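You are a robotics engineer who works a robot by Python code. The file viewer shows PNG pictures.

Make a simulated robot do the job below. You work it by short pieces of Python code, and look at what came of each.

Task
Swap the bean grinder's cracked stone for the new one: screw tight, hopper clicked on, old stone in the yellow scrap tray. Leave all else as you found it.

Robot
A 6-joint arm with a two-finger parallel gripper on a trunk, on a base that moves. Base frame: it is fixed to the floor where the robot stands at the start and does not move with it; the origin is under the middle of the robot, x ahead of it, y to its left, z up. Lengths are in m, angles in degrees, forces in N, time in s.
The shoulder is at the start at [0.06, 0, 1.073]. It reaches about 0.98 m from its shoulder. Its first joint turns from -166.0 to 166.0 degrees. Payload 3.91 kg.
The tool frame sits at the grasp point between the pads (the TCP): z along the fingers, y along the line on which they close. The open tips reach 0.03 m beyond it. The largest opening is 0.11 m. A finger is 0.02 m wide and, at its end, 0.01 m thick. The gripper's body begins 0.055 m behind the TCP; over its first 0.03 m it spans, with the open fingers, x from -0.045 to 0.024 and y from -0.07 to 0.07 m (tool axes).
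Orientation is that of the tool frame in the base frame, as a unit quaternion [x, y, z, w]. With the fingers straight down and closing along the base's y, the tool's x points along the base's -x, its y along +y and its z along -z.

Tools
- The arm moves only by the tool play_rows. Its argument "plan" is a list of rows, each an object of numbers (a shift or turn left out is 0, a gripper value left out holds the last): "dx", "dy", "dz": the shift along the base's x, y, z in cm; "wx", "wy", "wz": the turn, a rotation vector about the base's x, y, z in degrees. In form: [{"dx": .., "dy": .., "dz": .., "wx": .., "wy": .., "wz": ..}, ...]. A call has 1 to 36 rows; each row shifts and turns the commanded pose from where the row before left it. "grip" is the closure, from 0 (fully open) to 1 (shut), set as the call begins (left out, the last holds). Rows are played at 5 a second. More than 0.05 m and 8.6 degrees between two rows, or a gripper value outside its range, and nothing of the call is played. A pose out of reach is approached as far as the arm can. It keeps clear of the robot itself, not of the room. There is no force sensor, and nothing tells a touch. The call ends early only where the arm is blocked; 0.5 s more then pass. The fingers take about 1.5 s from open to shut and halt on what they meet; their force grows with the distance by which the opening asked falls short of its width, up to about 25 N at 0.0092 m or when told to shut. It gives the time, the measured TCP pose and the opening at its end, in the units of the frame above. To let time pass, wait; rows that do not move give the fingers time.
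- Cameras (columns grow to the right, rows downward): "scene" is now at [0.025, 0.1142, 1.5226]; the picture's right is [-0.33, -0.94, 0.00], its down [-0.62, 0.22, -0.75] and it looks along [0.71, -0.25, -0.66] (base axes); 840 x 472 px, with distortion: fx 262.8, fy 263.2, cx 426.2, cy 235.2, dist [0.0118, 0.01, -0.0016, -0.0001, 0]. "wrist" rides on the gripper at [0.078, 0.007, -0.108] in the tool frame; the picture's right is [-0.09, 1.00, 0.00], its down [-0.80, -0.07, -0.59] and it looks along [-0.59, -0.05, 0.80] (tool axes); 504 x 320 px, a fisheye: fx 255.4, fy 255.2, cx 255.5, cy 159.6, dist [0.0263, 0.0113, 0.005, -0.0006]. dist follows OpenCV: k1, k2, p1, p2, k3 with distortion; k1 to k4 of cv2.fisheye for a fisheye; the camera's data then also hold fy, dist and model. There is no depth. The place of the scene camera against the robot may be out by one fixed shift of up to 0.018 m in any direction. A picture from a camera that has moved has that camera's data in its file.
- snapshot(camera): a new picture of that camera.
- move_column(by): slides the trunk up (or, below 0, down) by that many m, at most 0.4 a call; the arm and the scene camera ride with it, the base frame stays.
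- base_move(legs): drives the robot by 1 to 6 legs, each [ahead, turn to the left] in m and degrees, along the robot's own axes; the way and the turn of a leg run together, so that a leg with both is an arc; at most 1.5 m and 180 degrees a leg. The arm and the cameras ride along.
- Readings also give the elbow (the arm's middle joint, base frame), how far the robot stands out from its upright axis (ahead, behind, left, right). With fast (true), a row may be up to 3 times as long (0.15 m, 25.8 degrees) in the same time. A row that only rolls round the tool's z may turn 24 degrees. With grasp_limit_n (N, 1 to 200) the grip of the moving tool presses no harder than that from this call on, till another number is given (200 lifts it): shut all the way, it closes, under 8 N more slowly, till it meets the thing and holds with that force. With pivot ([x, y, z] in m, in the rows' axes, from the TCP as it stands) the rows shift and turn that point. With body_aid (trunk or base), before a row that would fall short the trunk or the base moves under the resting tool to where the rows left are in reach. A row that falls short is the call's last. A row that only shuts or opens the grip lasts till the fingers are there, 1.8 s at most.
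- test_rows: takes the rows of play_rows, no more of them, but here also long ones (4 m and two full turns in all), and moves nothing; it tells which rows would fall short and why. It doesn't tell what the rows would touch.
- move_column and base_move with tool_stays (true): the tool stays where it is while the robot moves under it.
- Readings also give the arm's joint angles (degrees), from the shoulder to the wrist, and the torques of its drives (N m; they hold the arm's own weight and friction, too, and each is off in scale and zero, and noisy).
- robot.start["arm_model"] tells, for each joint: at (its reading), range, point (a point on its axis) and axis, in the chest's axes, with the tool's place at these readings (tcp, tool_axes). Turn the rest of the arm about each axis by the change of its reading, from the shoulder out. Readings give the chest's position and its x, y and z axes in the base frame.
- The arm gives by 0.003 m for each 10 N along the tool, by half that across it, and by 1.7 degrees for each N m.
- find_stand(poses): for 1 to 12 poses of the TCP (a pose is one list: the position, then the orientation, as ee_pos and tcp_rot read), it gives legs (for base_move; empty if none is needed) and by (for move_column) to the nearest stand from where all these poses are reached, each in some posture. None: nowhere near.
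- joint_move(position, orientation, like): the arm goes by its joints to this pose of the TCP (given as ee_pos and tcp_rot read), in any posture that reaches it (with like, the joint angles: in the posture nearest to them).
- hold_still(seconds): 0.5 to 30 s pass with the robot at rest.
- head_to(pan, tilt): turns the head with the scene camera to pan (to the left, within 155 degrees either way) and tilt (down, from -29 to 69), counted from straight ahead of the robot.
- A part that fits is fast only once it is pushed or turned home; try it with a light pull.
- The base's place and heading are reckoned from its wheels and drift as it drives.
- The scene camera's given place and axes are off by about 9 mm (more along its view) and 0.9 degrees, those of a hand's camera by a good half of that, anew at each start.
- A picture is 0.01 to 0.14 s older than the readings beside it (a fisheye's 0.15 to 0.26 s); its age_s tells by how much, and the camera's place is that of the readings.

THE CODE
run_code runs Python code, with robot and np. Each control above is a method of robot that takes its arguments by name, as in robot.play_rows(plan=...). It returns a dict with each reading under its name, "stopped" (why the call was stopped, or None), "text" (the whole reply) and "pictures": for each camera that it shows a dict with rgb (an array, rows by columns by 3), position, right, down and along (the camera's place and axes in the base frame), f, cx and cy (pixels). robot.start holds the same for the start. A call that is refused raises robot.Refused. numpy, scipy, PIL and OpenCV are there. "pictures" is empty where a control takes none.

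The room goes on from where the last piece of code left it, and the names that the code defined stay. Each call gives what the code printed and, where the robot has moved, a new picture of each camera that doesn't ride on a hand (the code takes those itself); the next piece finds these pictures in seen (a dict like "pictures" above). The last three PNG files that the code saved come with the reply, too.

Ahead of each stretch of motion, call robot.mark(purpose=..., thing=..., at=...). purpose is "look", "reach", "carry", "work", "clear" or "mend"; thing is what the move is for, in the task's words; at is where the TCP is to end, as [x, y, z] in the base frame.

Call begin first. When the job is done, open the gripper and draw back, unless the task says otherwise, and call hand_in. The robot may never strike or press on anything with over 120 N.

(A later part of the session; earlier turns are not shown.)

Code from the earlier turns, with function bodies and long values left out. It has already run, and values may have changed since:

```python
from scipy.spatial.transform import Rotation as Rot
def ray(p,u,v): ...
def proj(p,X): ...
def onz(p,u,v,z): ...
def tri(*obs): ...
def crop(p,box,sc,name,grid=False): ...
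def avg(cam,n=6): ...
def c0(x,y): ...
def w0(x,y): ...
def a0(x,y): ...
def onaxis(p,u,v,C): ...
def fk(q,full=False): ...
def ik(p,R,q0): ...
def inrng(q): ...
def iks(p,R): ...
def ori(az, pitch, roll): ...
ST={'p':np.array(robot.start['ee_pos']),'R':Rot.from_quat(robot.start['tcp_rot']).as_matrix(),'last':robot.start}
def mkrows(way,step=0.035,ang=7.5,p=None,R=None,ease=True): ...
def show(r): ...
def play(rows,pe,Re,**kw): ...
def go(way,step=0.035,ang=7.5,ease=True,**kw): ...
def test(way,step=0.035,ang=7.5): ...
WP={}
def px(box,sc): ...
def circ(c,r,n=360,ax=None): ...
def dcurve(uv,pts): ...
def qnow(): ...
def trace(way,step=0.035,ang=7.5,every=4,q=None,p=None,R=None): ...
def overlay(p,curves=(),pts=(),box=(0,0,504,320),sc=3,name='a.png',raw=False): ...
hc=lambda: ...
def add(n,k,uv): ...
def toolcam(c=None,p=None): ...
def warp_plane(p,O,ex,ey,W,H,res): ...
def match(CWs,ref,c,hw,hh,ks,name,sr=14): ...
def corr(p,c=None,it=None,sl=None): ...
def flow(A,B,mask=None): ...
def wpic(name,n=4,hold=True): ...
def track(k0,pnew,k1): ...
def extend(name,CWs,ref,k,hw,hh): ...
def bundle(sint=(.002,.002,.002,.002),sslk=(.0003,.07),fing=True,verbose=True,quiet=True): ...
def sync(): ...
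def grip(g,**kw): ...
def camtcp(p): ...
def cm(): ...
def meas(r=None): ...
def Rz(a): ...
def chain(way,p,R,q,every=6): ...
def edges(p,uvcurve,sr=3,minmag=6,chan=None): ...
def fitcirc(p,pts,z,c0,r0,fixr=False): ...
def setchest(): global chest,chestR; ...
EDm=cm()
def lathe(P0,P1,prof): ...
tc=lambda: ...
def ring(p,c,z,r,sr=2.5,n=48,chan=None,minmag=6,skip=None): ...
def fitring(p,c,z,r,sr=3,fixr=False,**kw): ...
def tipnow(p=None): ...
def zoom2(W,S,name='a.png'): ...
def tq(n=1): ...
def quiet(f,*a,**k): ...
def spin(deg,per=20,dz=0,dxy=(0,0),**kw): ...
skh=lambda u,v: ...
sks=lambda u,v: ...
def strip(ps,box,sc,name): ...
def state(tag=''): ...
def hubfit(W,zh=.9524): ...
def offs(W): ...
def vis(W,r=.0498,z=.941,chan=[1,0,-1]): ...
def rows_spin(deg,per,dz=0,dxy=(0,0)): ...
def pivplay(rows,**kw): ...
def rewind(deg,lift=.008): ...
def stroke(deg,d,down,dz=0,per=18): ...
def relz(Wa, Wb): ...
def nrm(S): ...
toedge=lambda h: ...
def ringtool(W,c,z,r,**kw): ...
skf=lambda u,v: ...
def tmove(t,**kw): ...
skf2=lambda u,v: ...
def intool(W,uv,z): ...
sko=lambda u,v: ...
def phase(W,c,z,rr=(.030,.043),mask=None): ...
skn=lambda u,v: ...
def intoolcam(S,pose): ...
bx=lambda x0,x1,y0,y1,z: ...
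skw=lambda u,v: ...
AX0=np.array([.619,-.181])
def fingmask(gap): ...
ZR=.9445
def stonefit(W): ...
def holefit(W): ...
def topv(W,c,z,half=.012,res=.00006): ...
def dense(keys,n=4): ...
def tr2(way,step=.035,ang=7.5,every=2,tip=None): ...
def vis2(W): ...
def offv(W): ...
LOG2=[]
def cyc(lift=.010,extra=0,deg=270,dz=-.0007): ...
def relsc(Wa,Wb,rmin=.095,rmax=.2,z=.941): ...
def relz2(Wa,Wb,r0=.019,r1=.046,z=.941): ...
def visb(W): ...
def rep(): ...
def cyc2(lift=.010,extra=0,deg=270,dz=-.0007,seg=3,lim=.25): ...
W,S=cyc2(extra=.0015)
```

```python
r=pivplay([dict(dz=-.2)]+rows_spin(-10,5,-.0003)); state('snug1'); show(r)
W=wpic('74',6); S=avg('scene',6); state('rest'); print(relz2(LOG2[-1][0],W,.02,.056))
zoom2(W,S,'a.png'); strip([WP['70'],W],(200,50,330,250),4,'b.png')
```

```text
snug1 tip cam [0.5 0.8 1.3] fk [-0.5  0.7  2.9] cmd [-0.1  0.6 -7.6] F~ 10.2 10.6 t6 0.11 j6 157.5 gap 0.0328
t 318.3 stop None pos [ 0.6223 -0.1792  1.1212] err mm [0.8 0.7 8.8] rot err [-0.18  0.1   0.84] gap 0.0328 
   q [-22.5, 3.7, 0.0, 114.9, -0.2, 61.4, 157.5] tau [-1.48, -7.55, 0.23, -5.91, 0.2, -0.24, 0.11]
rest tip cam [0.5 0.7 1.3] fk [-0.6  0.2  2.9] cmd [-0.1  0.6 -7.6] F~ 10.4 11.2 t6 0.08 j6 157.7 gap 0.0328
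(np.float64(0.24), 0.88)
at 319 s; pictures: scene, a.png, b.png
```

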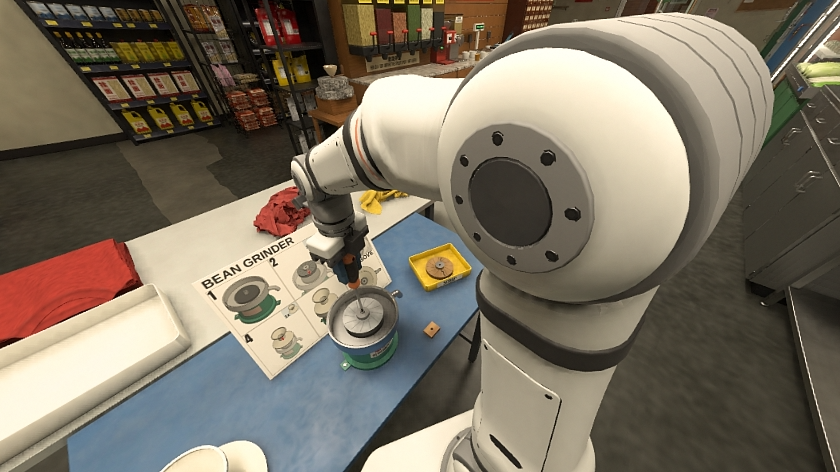

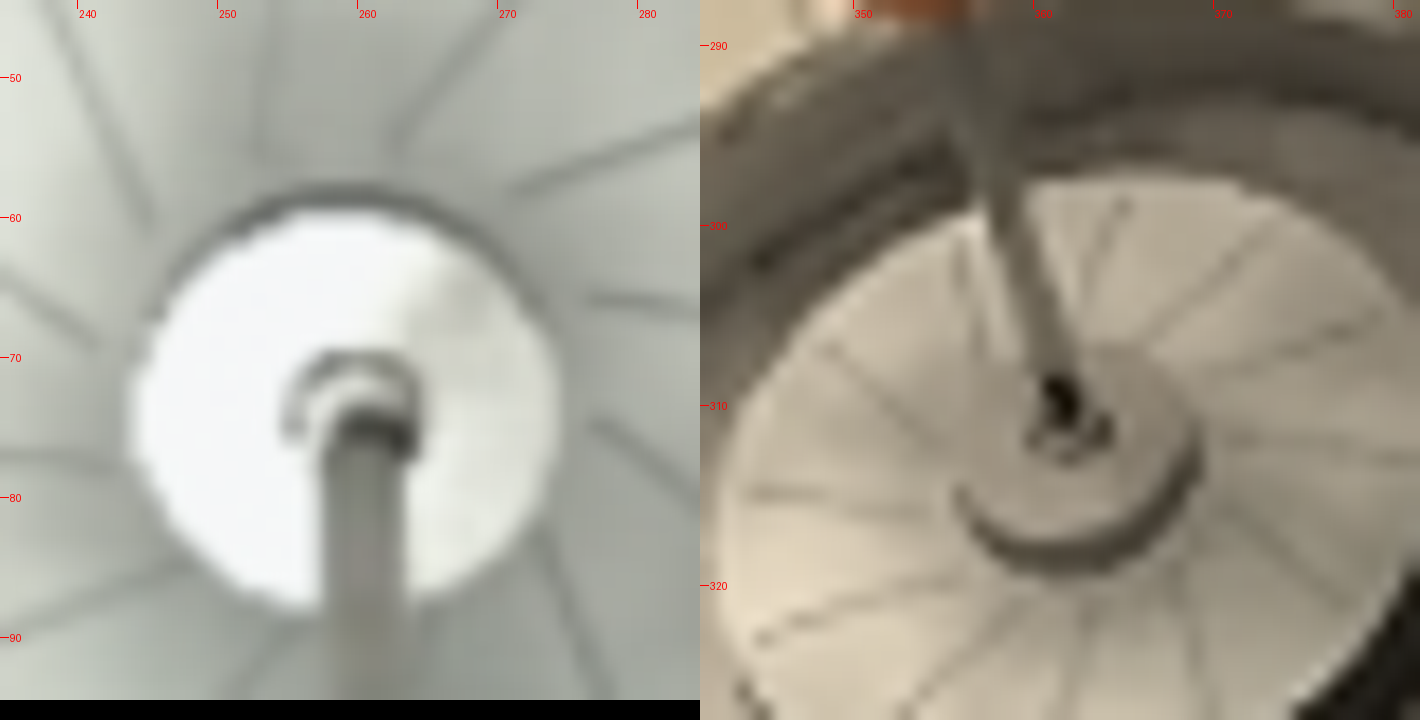

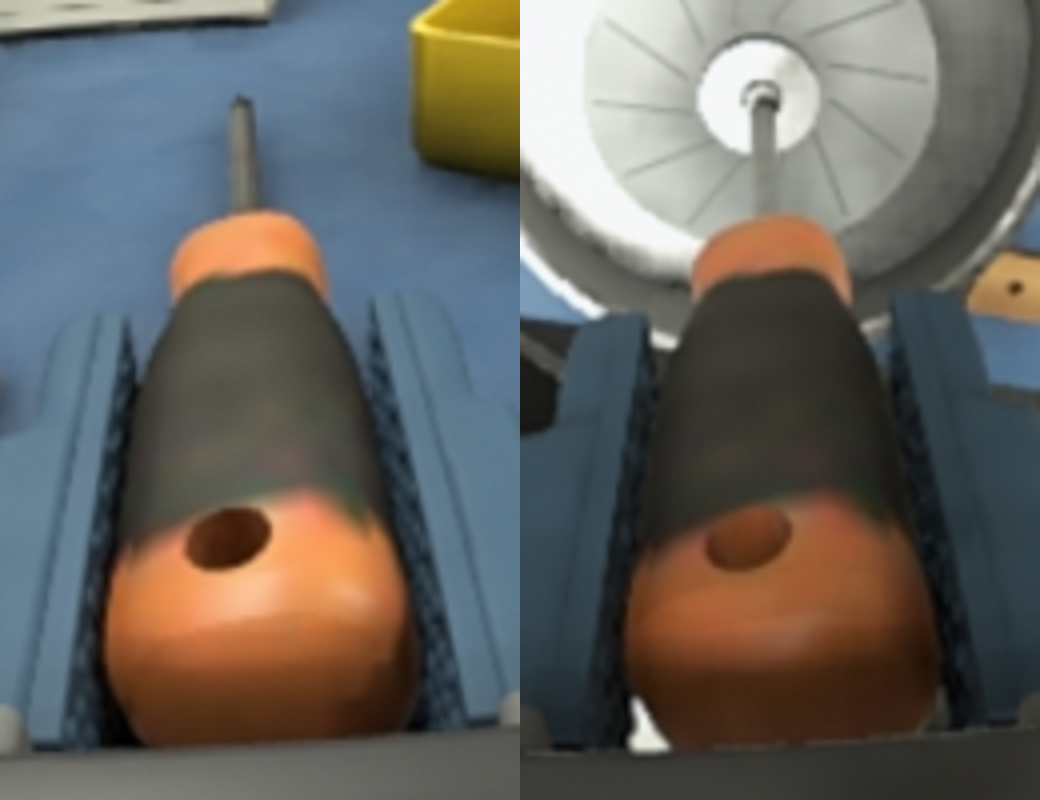

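```python
r=pivplay([dict(dz=-.1)]+rows_spin(-12,4,-.0003)); state('snug2'); show(r)
W=wpic('75',6); S=avg('scene',6); state('rest')
zoom2(W,S,'a.png'); strip([WP['70'],W],(200,50,330,250),4,'b.png')
```

```text
snug2 tip cam [-0.7  0.9  1.7] fk [0.4 0.3 3. ] cmd [-0.1  0.6 -8.9] F~ 13.1 16.0 t6 0.29 j6 168.9 gap 0.0328
t 320.1 stop None pos [ 0.6206 -0.1799  1.1217] err mm [-0.9  0.7 10.6] rot err [-0.12 -0.09  1.2 ] gap 0.0328 
   q [-22.3, 3.6, 0.0, 115.0, -0.1, 61.1, 168.9] tau [-0.91, -5.35, 0.19, -4.83, 0.35, -0.23, 0.29]
rest tip cam [-0.7  0.8  1.7] fk [-0.2  0.5  3. ] cmd [-0.1  0.6 -8.9] F~ 13.2 15.0 t6 0.23 j6 169.1 gap 0.0328
at 321 s; pictures: scene, a.png, b.png
```

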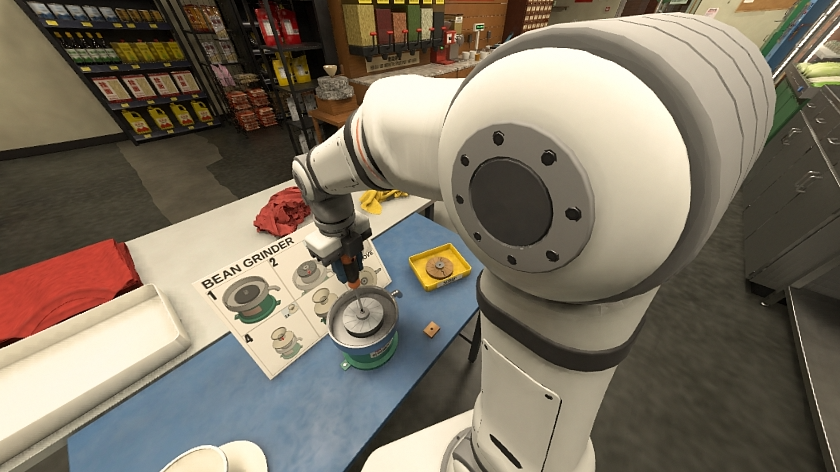

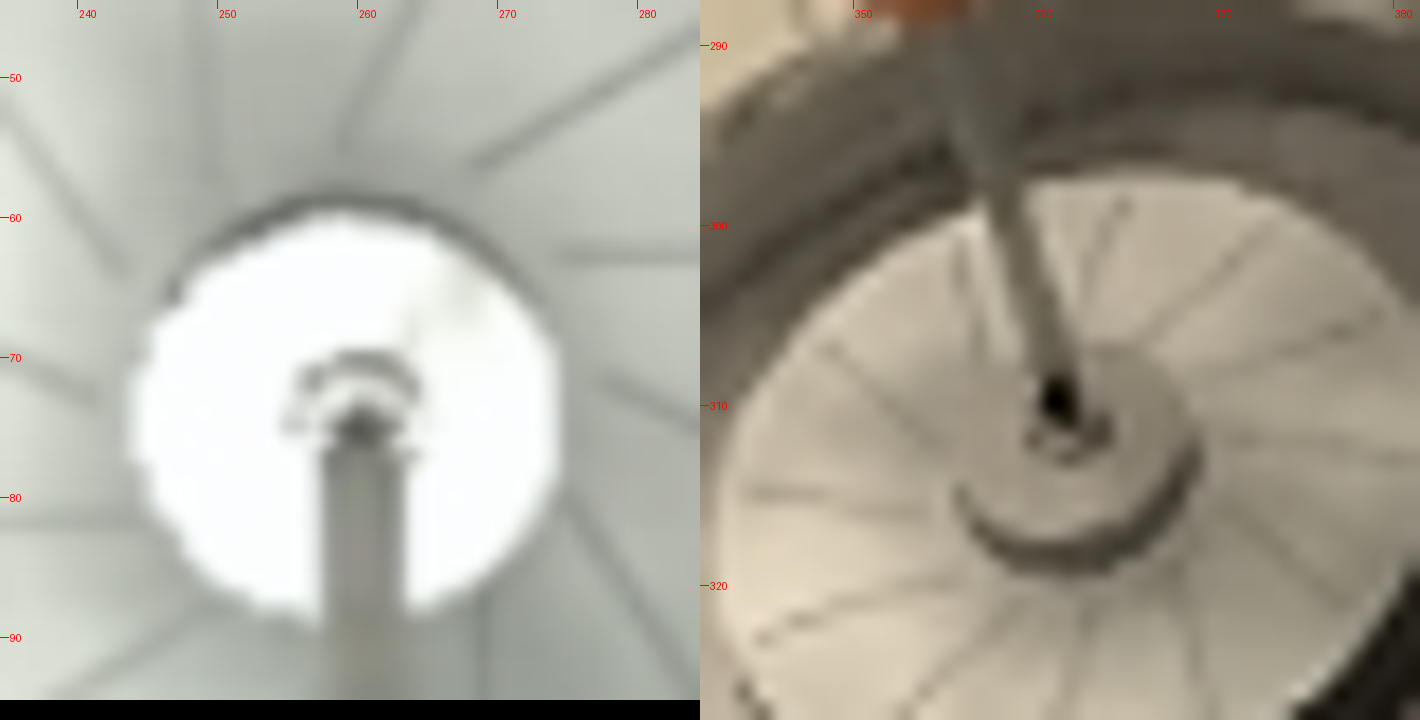

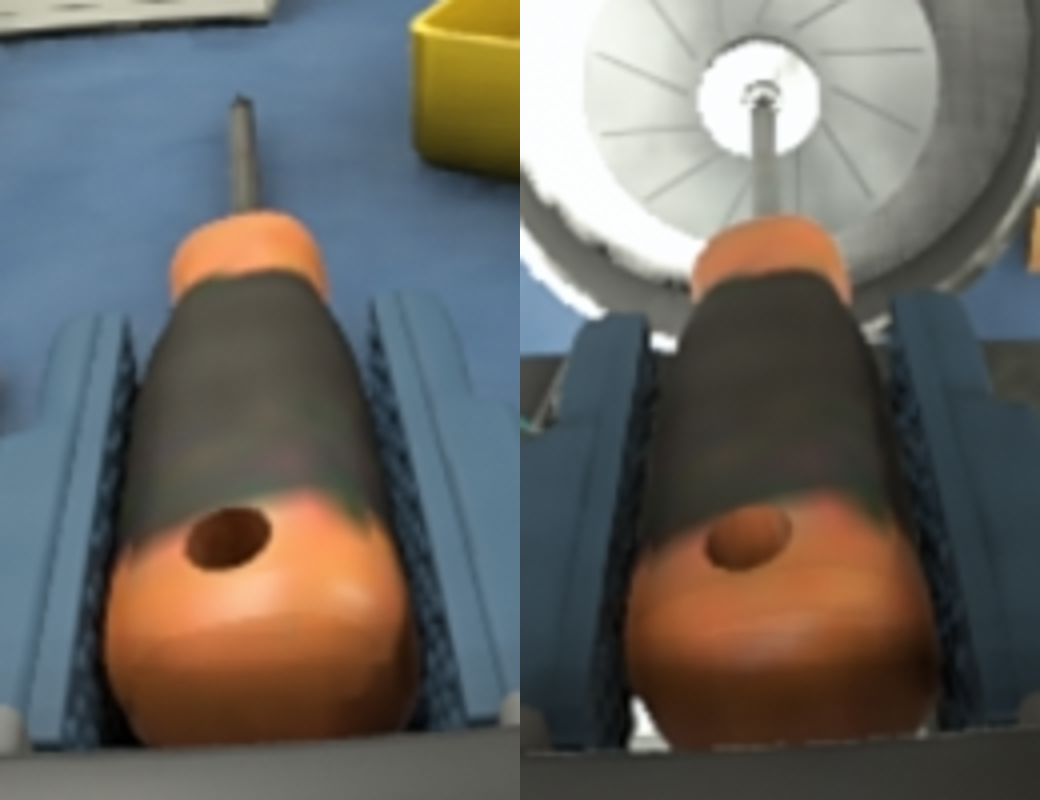

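```python
pivplay([dict(wz=2,dz=.3),dict(dz=.55),dict(dz=.5),dict(dz=0)]+rows_spin(91,23))
W=wpic('r',4); d,z=offv(W); state('rewound'); print('  offset mm',(d*1000).round(1),'z',round(z*1000,1))
assert np.linalg.norm(d)<.004
down=.0135
pivplay([dict(dx=d[0]*100,dy=d[1]*100,dz=-down*25),dict(dz=-down*40),dict(dz=-down*35),dict(dz=0)]+rows_spin(-15,5)); state('t15'); show(ST['last'])
W=wpic('76',6); S=avg('scene',6); state('rest'); print(offv(W))
zoom2(W,S,'a.png'); strip([WP['70'],W],(200,50,330,250),4,'b.png')
```

```text
rewound tip cam [-0.  -0.4  9.2] fk [-1.4 -0.3 10.5] cmd [-0.1  0.6  4.6] F~ -0.4 0.4 t6 -0.28 j6 77.9 gap 0.0328
  offset mm [0.9 0.8 0. ] z 173.1
t15 tip cam [0.9 0.1 1.2] fk [0.6 0.5 2.7] cmd [ 0.8  1.4 -8.9] F~ 12.8 17.2 t6 0.38 j6 91.1 gap 0.0329
t 324.7 stop None pos [ 0.6195 -0.1769  1.1212] err mm [-0.2 -0.7 10.1] rot err [-0.21 -0.07  1.41] gap 0.0329 
   q [-22.8, 3.3, 0.0, 115.4, -0.2, 61.2, 91.1] tau [0.06, -4.86, -0.02, -4.92, 0.56, -0.1, 0.38]
rest tip cam [0.8 0.1 1.8] fk [0.5 0.4 2.6] cmd [ 0.8  1.4 -8.9] F~ 13.7 15.0 t6 0.41 j6 91.3 gap 0.0332
(array([-0.0002, -0.0004,  0.    ]), np.float64(0.16569209300828663))
at 325 s; pictures: scene, a.png, b.png
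```

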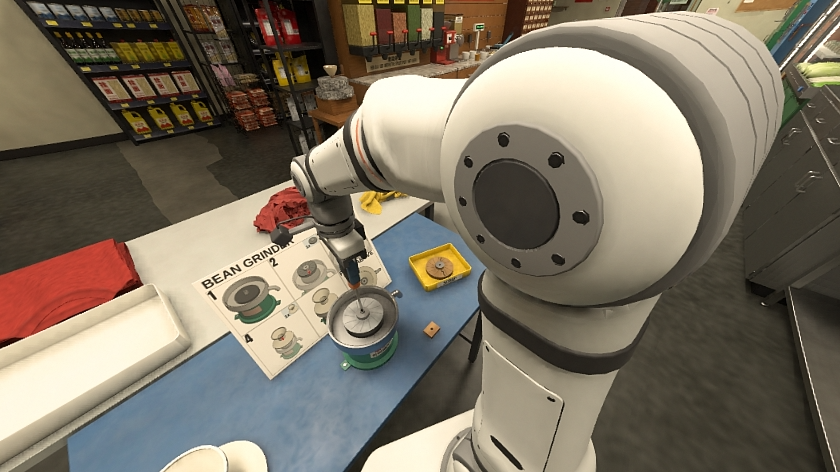

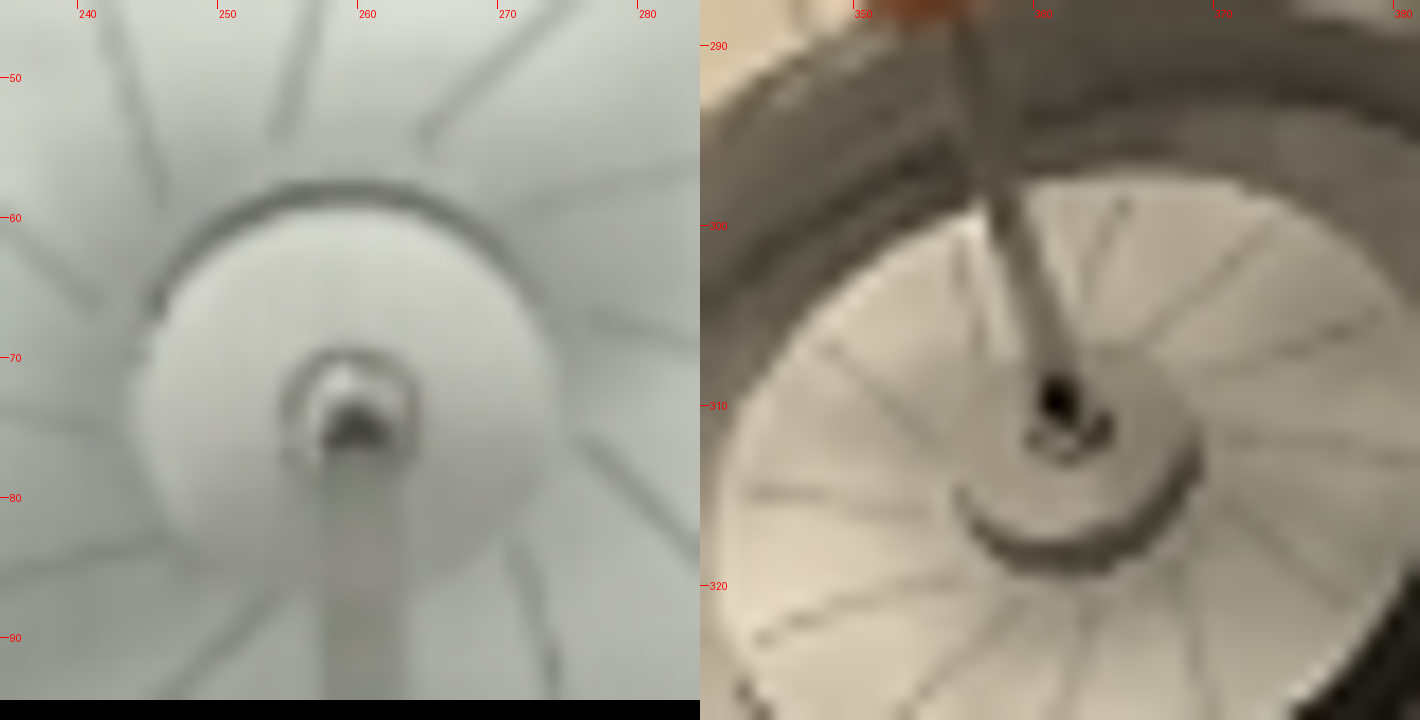

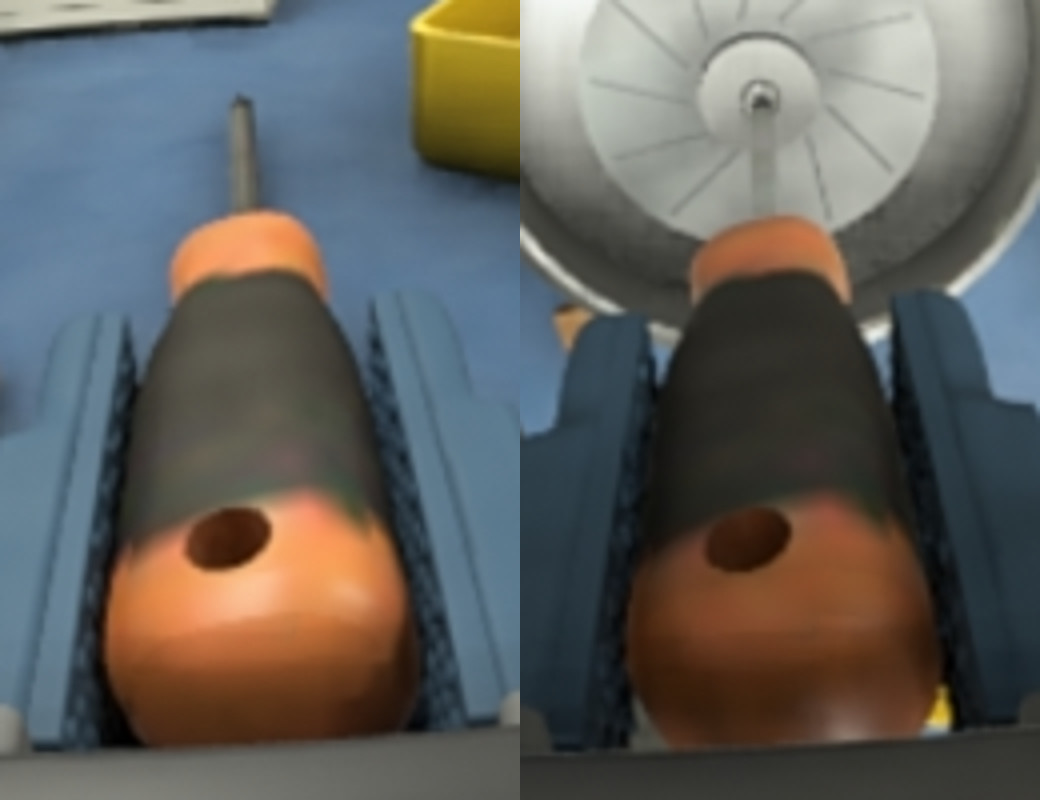

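```python
pivplay(rows_spin(-15,4,-.0005)); state('t30'); show(ST['last'])
W=wpic('77',6); S=avg('scene',6); state('rest'); print(offv(W))
zoom2(W,S,'a.png'); strip([WP['76'],W],(200,50,330,250),4,'b.png')
```

```text
t30 tip cam [ 0.5  1.3 -0.6] fk [0.3 1.  1.7] cmd [ 0.8  1.4 -9.4] F~ 11.2 13.7 t6 0.28 j6 106.6 gap 0.0336
t 326.5 stop None pos [ 0.6202 -0.177   1.1194] err mm [-0.4 -0.4  8.8] rot err [ 0.1  -0.03  0.76] gap 0.0336 
   q [-22.6, 3.7, 0.0, 115.1, 0.1, 61.4, 106.6] tau [-0.84, -6.27, -0.33, -5.55, 0.39, -0.18, 0.28]
rest tip cam [ 0.5  1.3 -0.6] fk [0.3 1.1 1.7] cmd [ 0.8  1.4 -9.4] F~ 11.5 14.1 t6 0.13 j6 106.7 gap 0.0335
(array([-0.0002, -0.0013,  0.    ]), np.float64(0.16443293343060894))
at 327 s; pictures: scene, a.png, b.png
```

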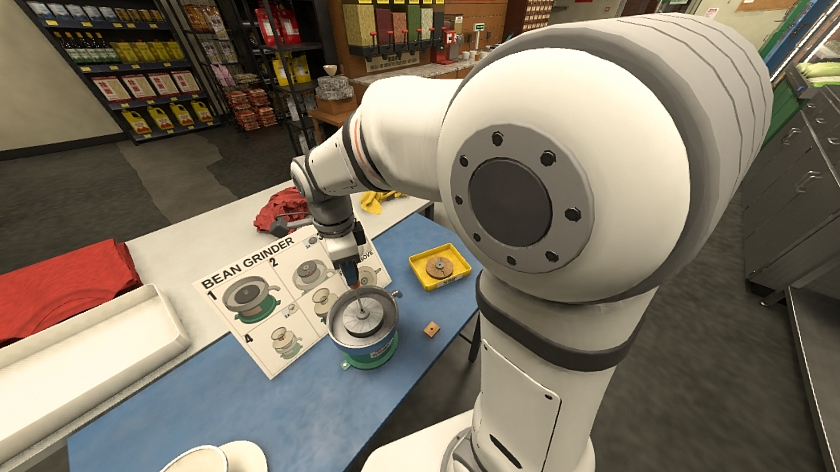

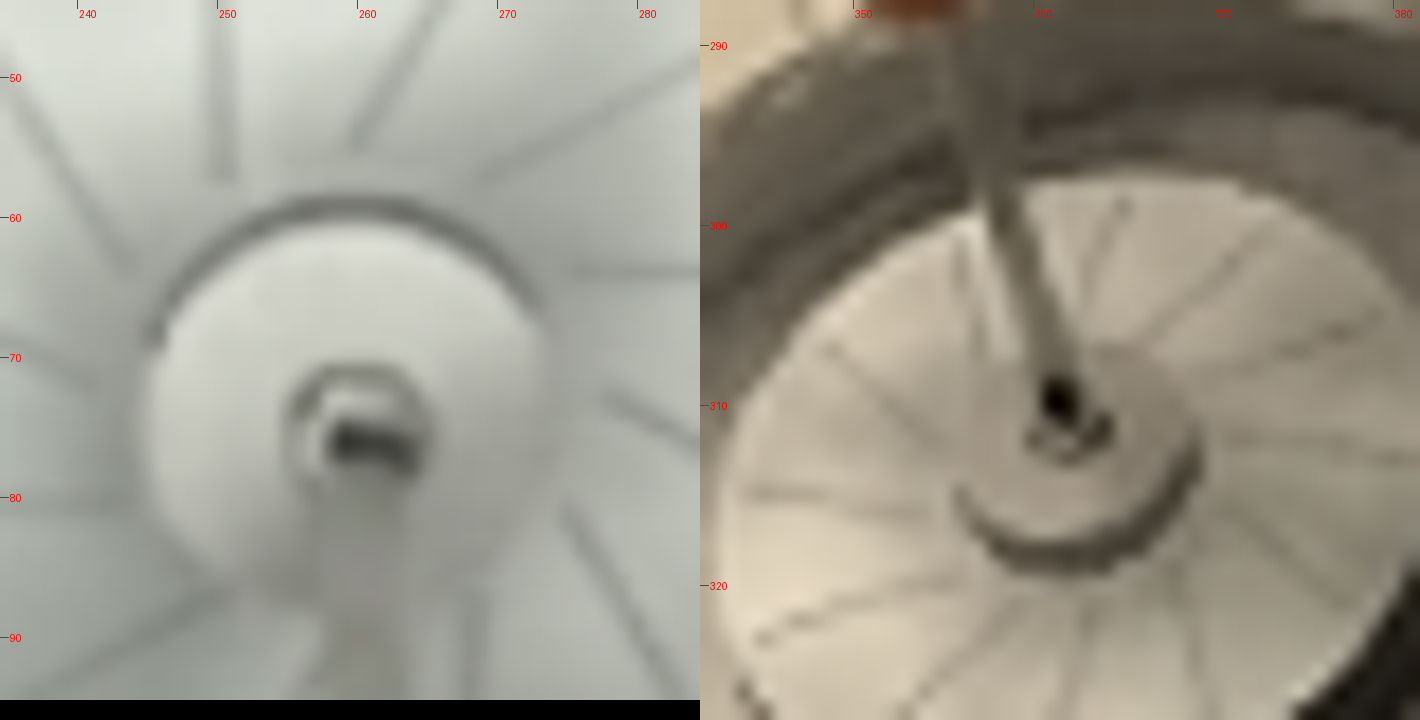

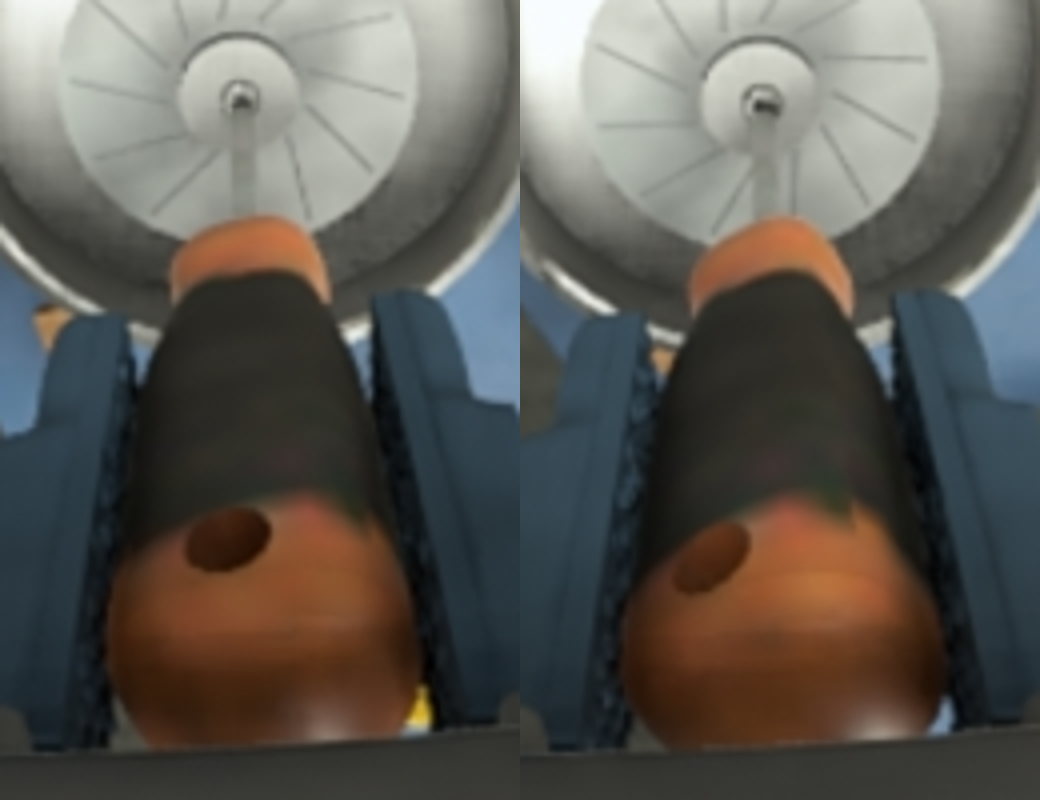

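```python
off=cm()[0]-ST['p']; print('cmd offset (pressed)',off)
pz=ST['p']+[0,0,.04]
pc,Rc=cm(); yaw=np.degrees(np.arctan2(-ST['R'][1,0],-ST['R'][0,0])); print(yaw)
IG3=(np.array([.4525,-.3713,.8188]),ori(-.6,2.7,180))
keys=[[*pz,0,90,-yaw],[.585,-.30,1.135,0,70,150],[.525,-.39,1.02,0,40,175],[.475,-.385,.905,0,15,180],[*(IG3[0]+[0,0,.028]),-.6,2.7,180]]
way=[(pz,None,.015)]+dense(keys,3)+[(IG3[0]+[0,0,.006],IG3[1],.012)]
rows=tr2(way); print(len(rows), robot.test_rows(plan=rows)['text'])
```

```text
cmd offset (pressed) [-0.0004 -0.0002  0.0088]
-122.99999999999993
0 [ 0.621 -0.177  1.118] [-23.   4. 116.  -0.  61. 108.] True tip [ 0.619 -0.18   0.954] r 0.001 cam [ 0.663 -0.111  1.226]
2 [ 0.621 -0.177  1.147] [-23.   2. 113.  -0.  65. 108.] True tip [ 0.619 -0.18   0.983] r 0.001 cam [ 0.663 -0.111  1.255]
4 [ 0.607 -0.225  1.145] [-14.  -1. 117.   4.  57. 107.] True tip [ 0.627 -0.227  0.982] r 0.047 cam [ 0.645 -0.168  1.259]
6 [ 0.591 -0.279  1.138] [ -3.  -2. 120.  13.  49. 103.] True tip [ 0.635 -0.28   0.98 ] r 0.101 cam [ 0.622 -0.234  1.26 ]
8 [ 0.571 -0.32   1.109] [  7.  -1. 126.  31.  39.  89.] True tip [ 0.643 -0.322  0.961] r 0.143 cam [ 0.586 -0.289  1.237]
10 [ 0.549 -0.354  1.066] [ 18.   4. 133.  61.  36.  60.] True tip [ 0.647 -0.355  0.934] r 0.176 cam [ 0.541 -0.334  1.197]
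12 [ 0.526 -0.388  1.022] [ 28.  13. 136.  84.  44.  36.] True tip [ 0.648 -0.389  0.913] r 0.21 cam [ 0.495 -0.381  1.152]
14 [ 0.499 -0.387  0.96 ] [ 37.  28. 141.  99.  61.  10.] True tip [ 0.644 -0.388  0.883] r 0.208 cam [ 0.438 -0.384  1.079]
16 [ 0.472 -0.383  0.898] [ 44.  48. 139.  99.  77.  -6.] True tip [ 0.631 -0.384  0.856] r 0.203 cam [ 0.385 -0.383  0.999]
18 [ 0.452 -0.371  0.842] [ 48.  64. 133.  95.  89. -17.] True tip [ 0.616 -0.373  0.831] r 0.192 cam [ 0.348 -0.37   0.925]
20 [ 0.452 -0.371  0.825] [ 48.  67. 132.  95.  89. -18.] True tip [ 0.616 -0.373  0.813] r 0.192 cam [ 0.348 -0.37   0.908]
21 every row is in reach
at 327 s; pictures: scene
```

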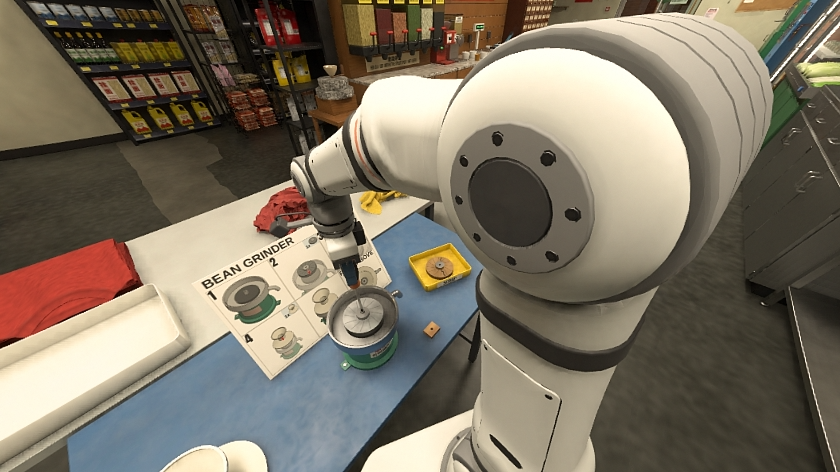

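```python
way[-1]=(IG3[0]+[0,0,.004],IG3[1],.012)
robot.mark(purpose="carry",thing="screwdriver, to the table edge for the regrip that lays it back flat",at=[float(x) for x in IG3[0]])
r=go(way)
W=wpic('78'); print(cm()[0]-IG3[0], np.degrees(Rot.from_matrix(cm()[1]@IG3[1].T).as_rotvec()))
strip([W,WP['70']],(130,0,390,280),3,'b.png')
S=avg('scene',6); crop(S,(325,275,405,355),12,'a.png')
```

```text
t 331.5 stop None pos [ 0.4541 -0.3707  0.8267] err mm [1.6 0.6 3.9] rot err [ 0.04 -0.11  0.03] gap 0.0335 
   q [48.6, 66.2, 0.0, 132.1, 94.4, 88.8, -18.2] tau [-1.56, -20.86, 0.51, 0.69, -0.31, 1.2, -0.31]
[0.0017 0.0007 0.0082] [ 0.0602 -0.0598  0.0397]
at 332 s; pictures: scene, b.png, a.png
```

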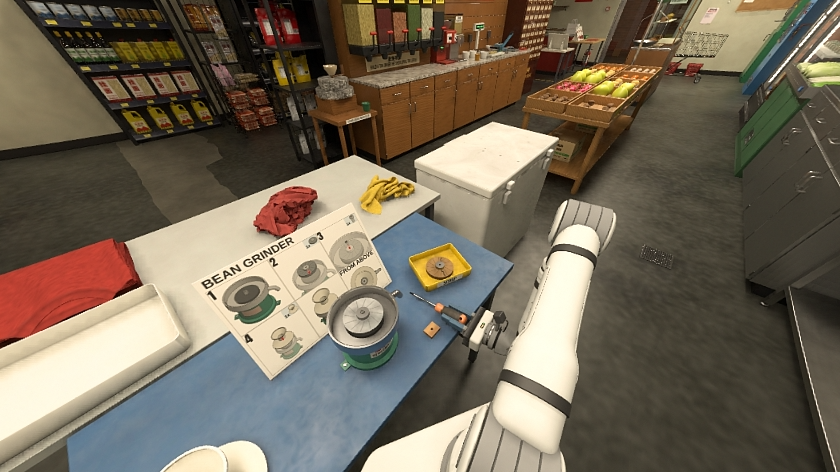

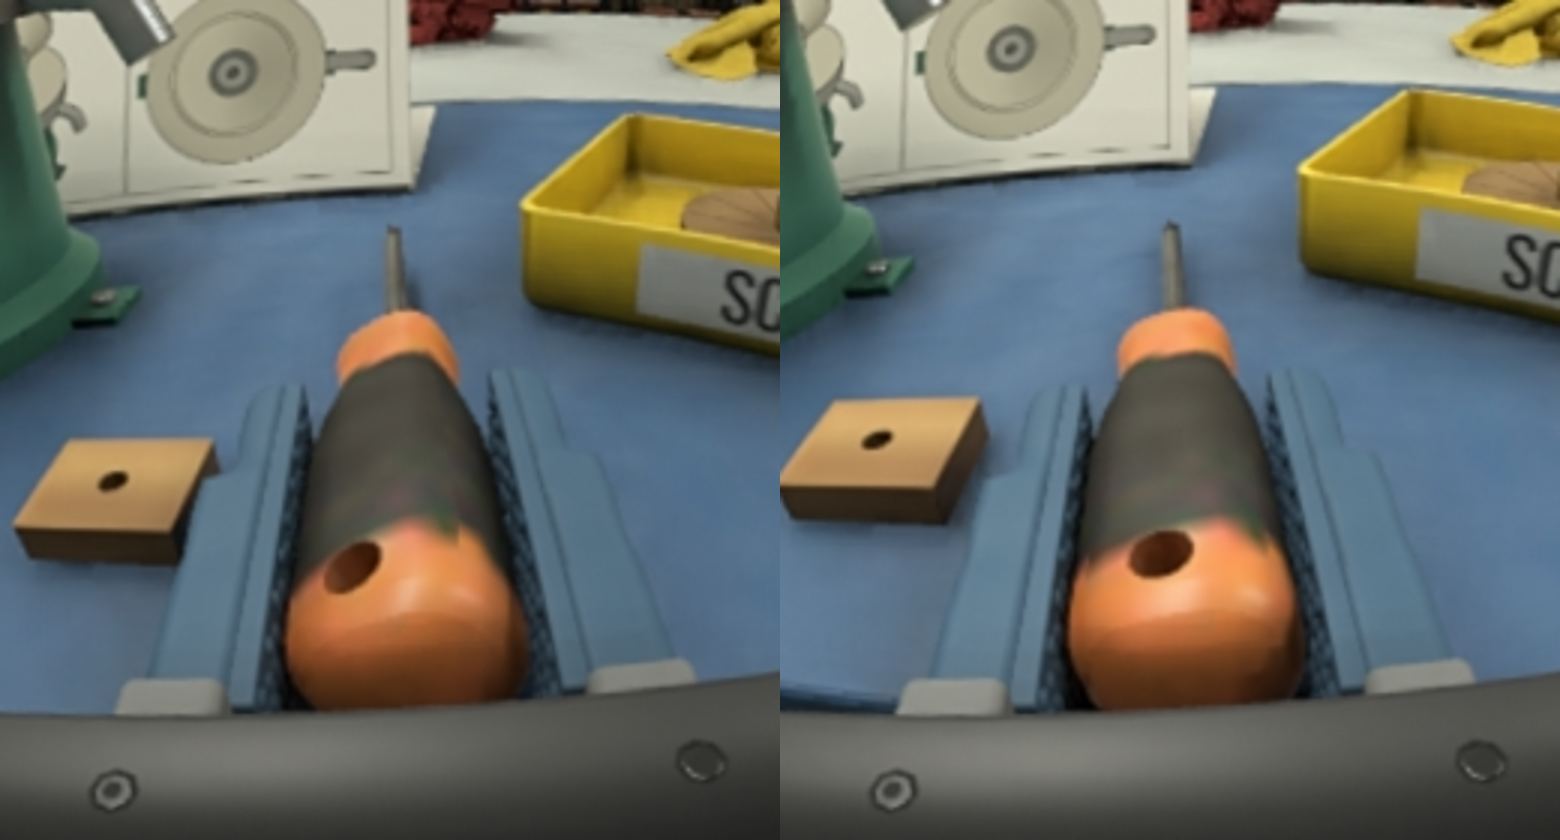

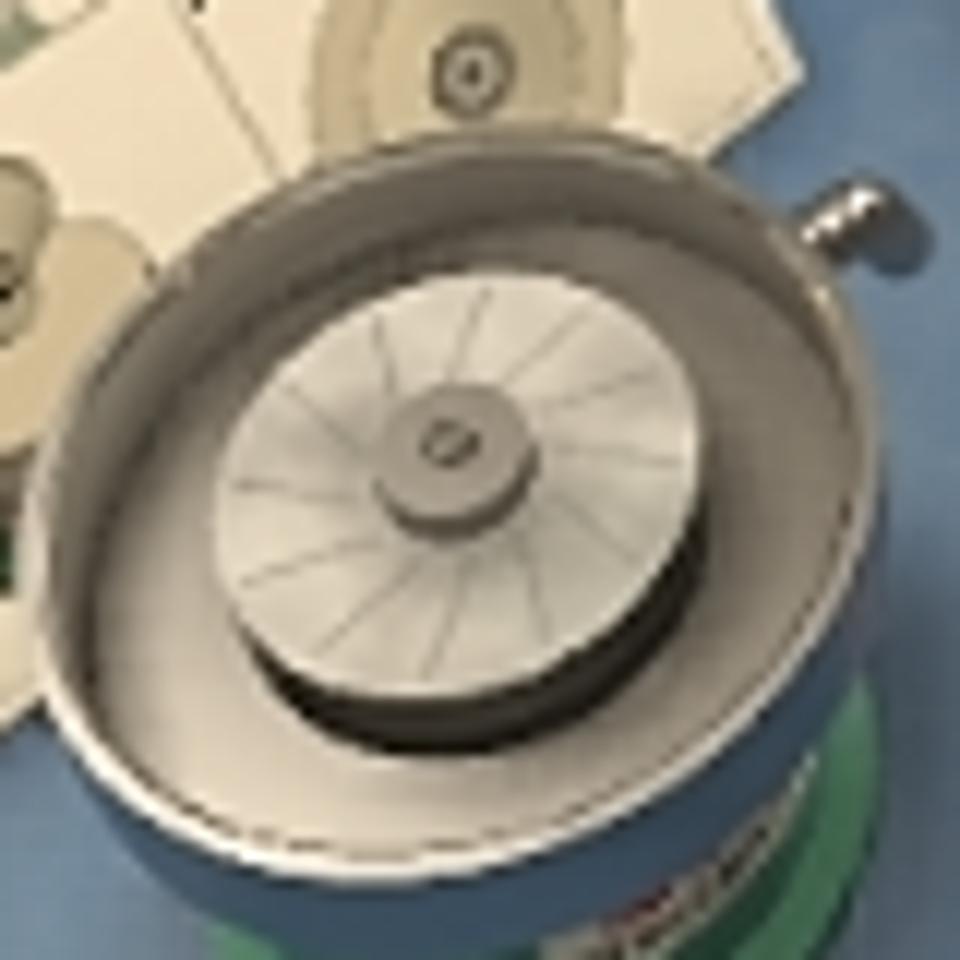

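```python
r=go([(ST['p']+[-.002,0,-.0085],None)],step=.005)
W=wpic('79'); print(cm()[0]-IG3[0],tq())
strip([W,WP['70']],(130,0,390,280),3,'b.png')
```

```text
t 332.7 stop None pos [ 0.4497 -0.3709  0.8186] err mm [-0.8  0.4  4.3] rot err [ 0.02 -0.16 -0.  ] gap 0.0335 
   q [49.0, 67.5, 0.0, 131.2, 93.9, 88.6, -18.6] tau [-1.81, -19.97, 0.35, 0.47, -0.35, 1.32, -0.36]
[-0.0027  0.0004 -0.0003] [ -0.94 -19.92   0.42  -0.21   1.01  -0.31]
at 333 s; pictures: scene, b.png
```

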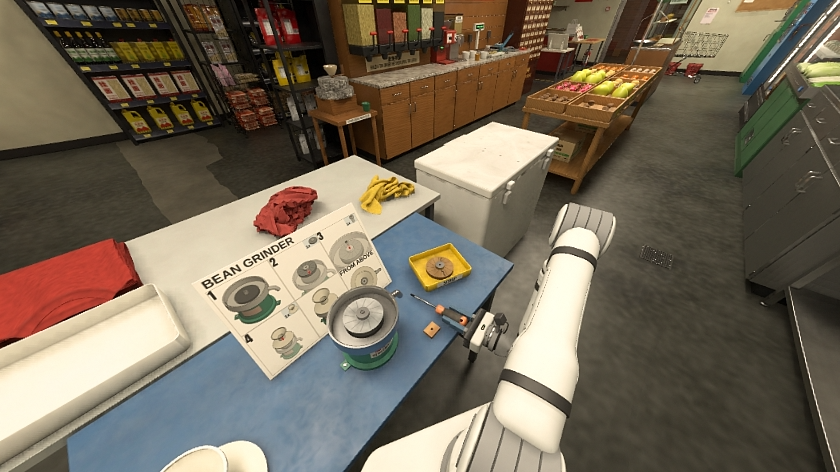

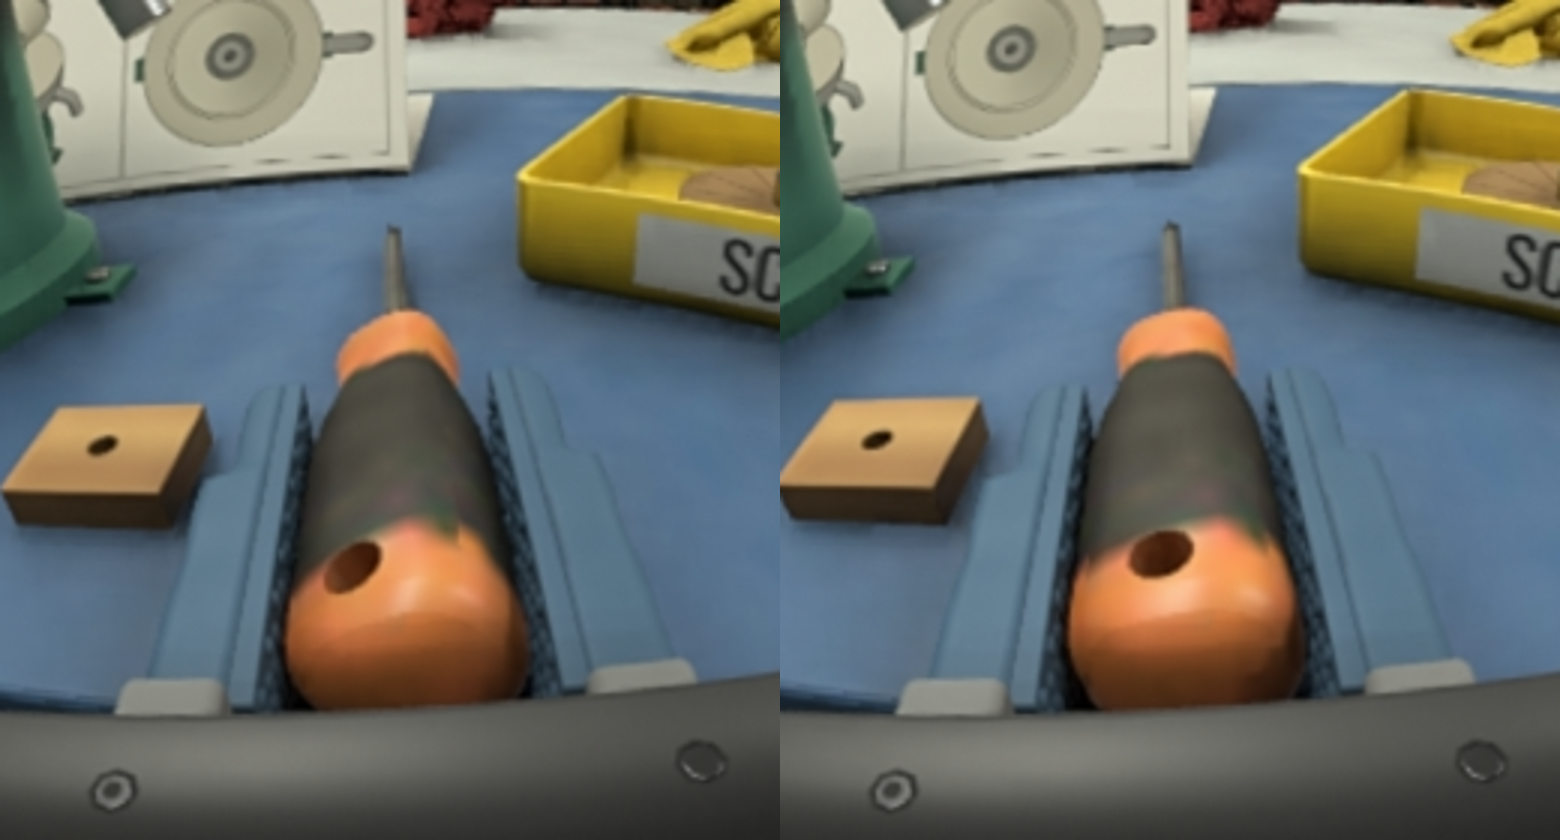

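```python
r=grip(.56)
W=wpic('80'); strip([W,WP['69']],(130,0,390,280),3,'b.png')
ED=EDm
keys=[[*cm()[0],-.6,2.7,180],[.445,-.372,.824,0,6,180],[.446,-.372,.830,0,20,180],[.45,-.372,.839,0,45,180],[.455,-.3715,.843,0,70,180],[.458,-.3714,.842,0,90,180]]
print(cm()[0]-ST['p'])
for k in keys:
    R=ori(*k[3:]); p=np.array(k[:3])
    print(k[4],'finger corners',[(p+R@[x,0,z]).round(3).tolist() for x,z in [(-.01,.03),(.01,.03)]],'body',[(p+R@[x,0,z]).round(3).tolist() for x,z in [(-.045,-.055),(.024,-.055)]])
```

```text
t 333.8 stop None pos [ 0.4498 -0.3709  0.8183] err mm [-0.7  0.4  4. ] rot err [ 0.06 -0.16  0.  ] gap 0.0487 
   q [49.0, 67.5, 0.0, 131.2, 93.9, 88.6, -18.5] tau [-1.24, -19.67, 0.09, 0.24, -0.31, 1.23, -0.34]
[-0.0007  0.0004  0.0041]
2.7 finger corners [[0.479, -0.371, 0.807], [0.48, -0.371, 0.827]] body [[0.393, -0.37, 0.776], [0.396, -0.37, 0.845]]
6 finger corners [[0.474, -0.372, 0.811], [0.476, -0.372, 0.831]] body [[0.386, -0.372, 0.785], [0.393, -0.372, 0.854]]
20 finger corners [[0.471, -0.372, 0.81], [0.478, -0.372, 0.829]] body [[0.379, -0.372, 0.807], [0.403, -0.372, 0.871]]
45 finger corners [[0.464, -0.372, 0.811], [0.478, -0.372, 0.825]] body [[0.379, -0.372, 0.846], [0.428, -0.372, 0.895]]
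70 finger corners [[0.456, -0.372, 0.811], [0.475, -0.372, 0.818]] body [[0.394, -0.372, 0.879], [0.459, -0.372, 0.903]]
90 finger corners [[0.448, -0.371, 0.812], [0.468, -0.371, 0.812]] body [[0.413, -0.371, 0.897], [0.482, -0.371, 0.897]]
at 334 s; pictures: scene, b.png
```

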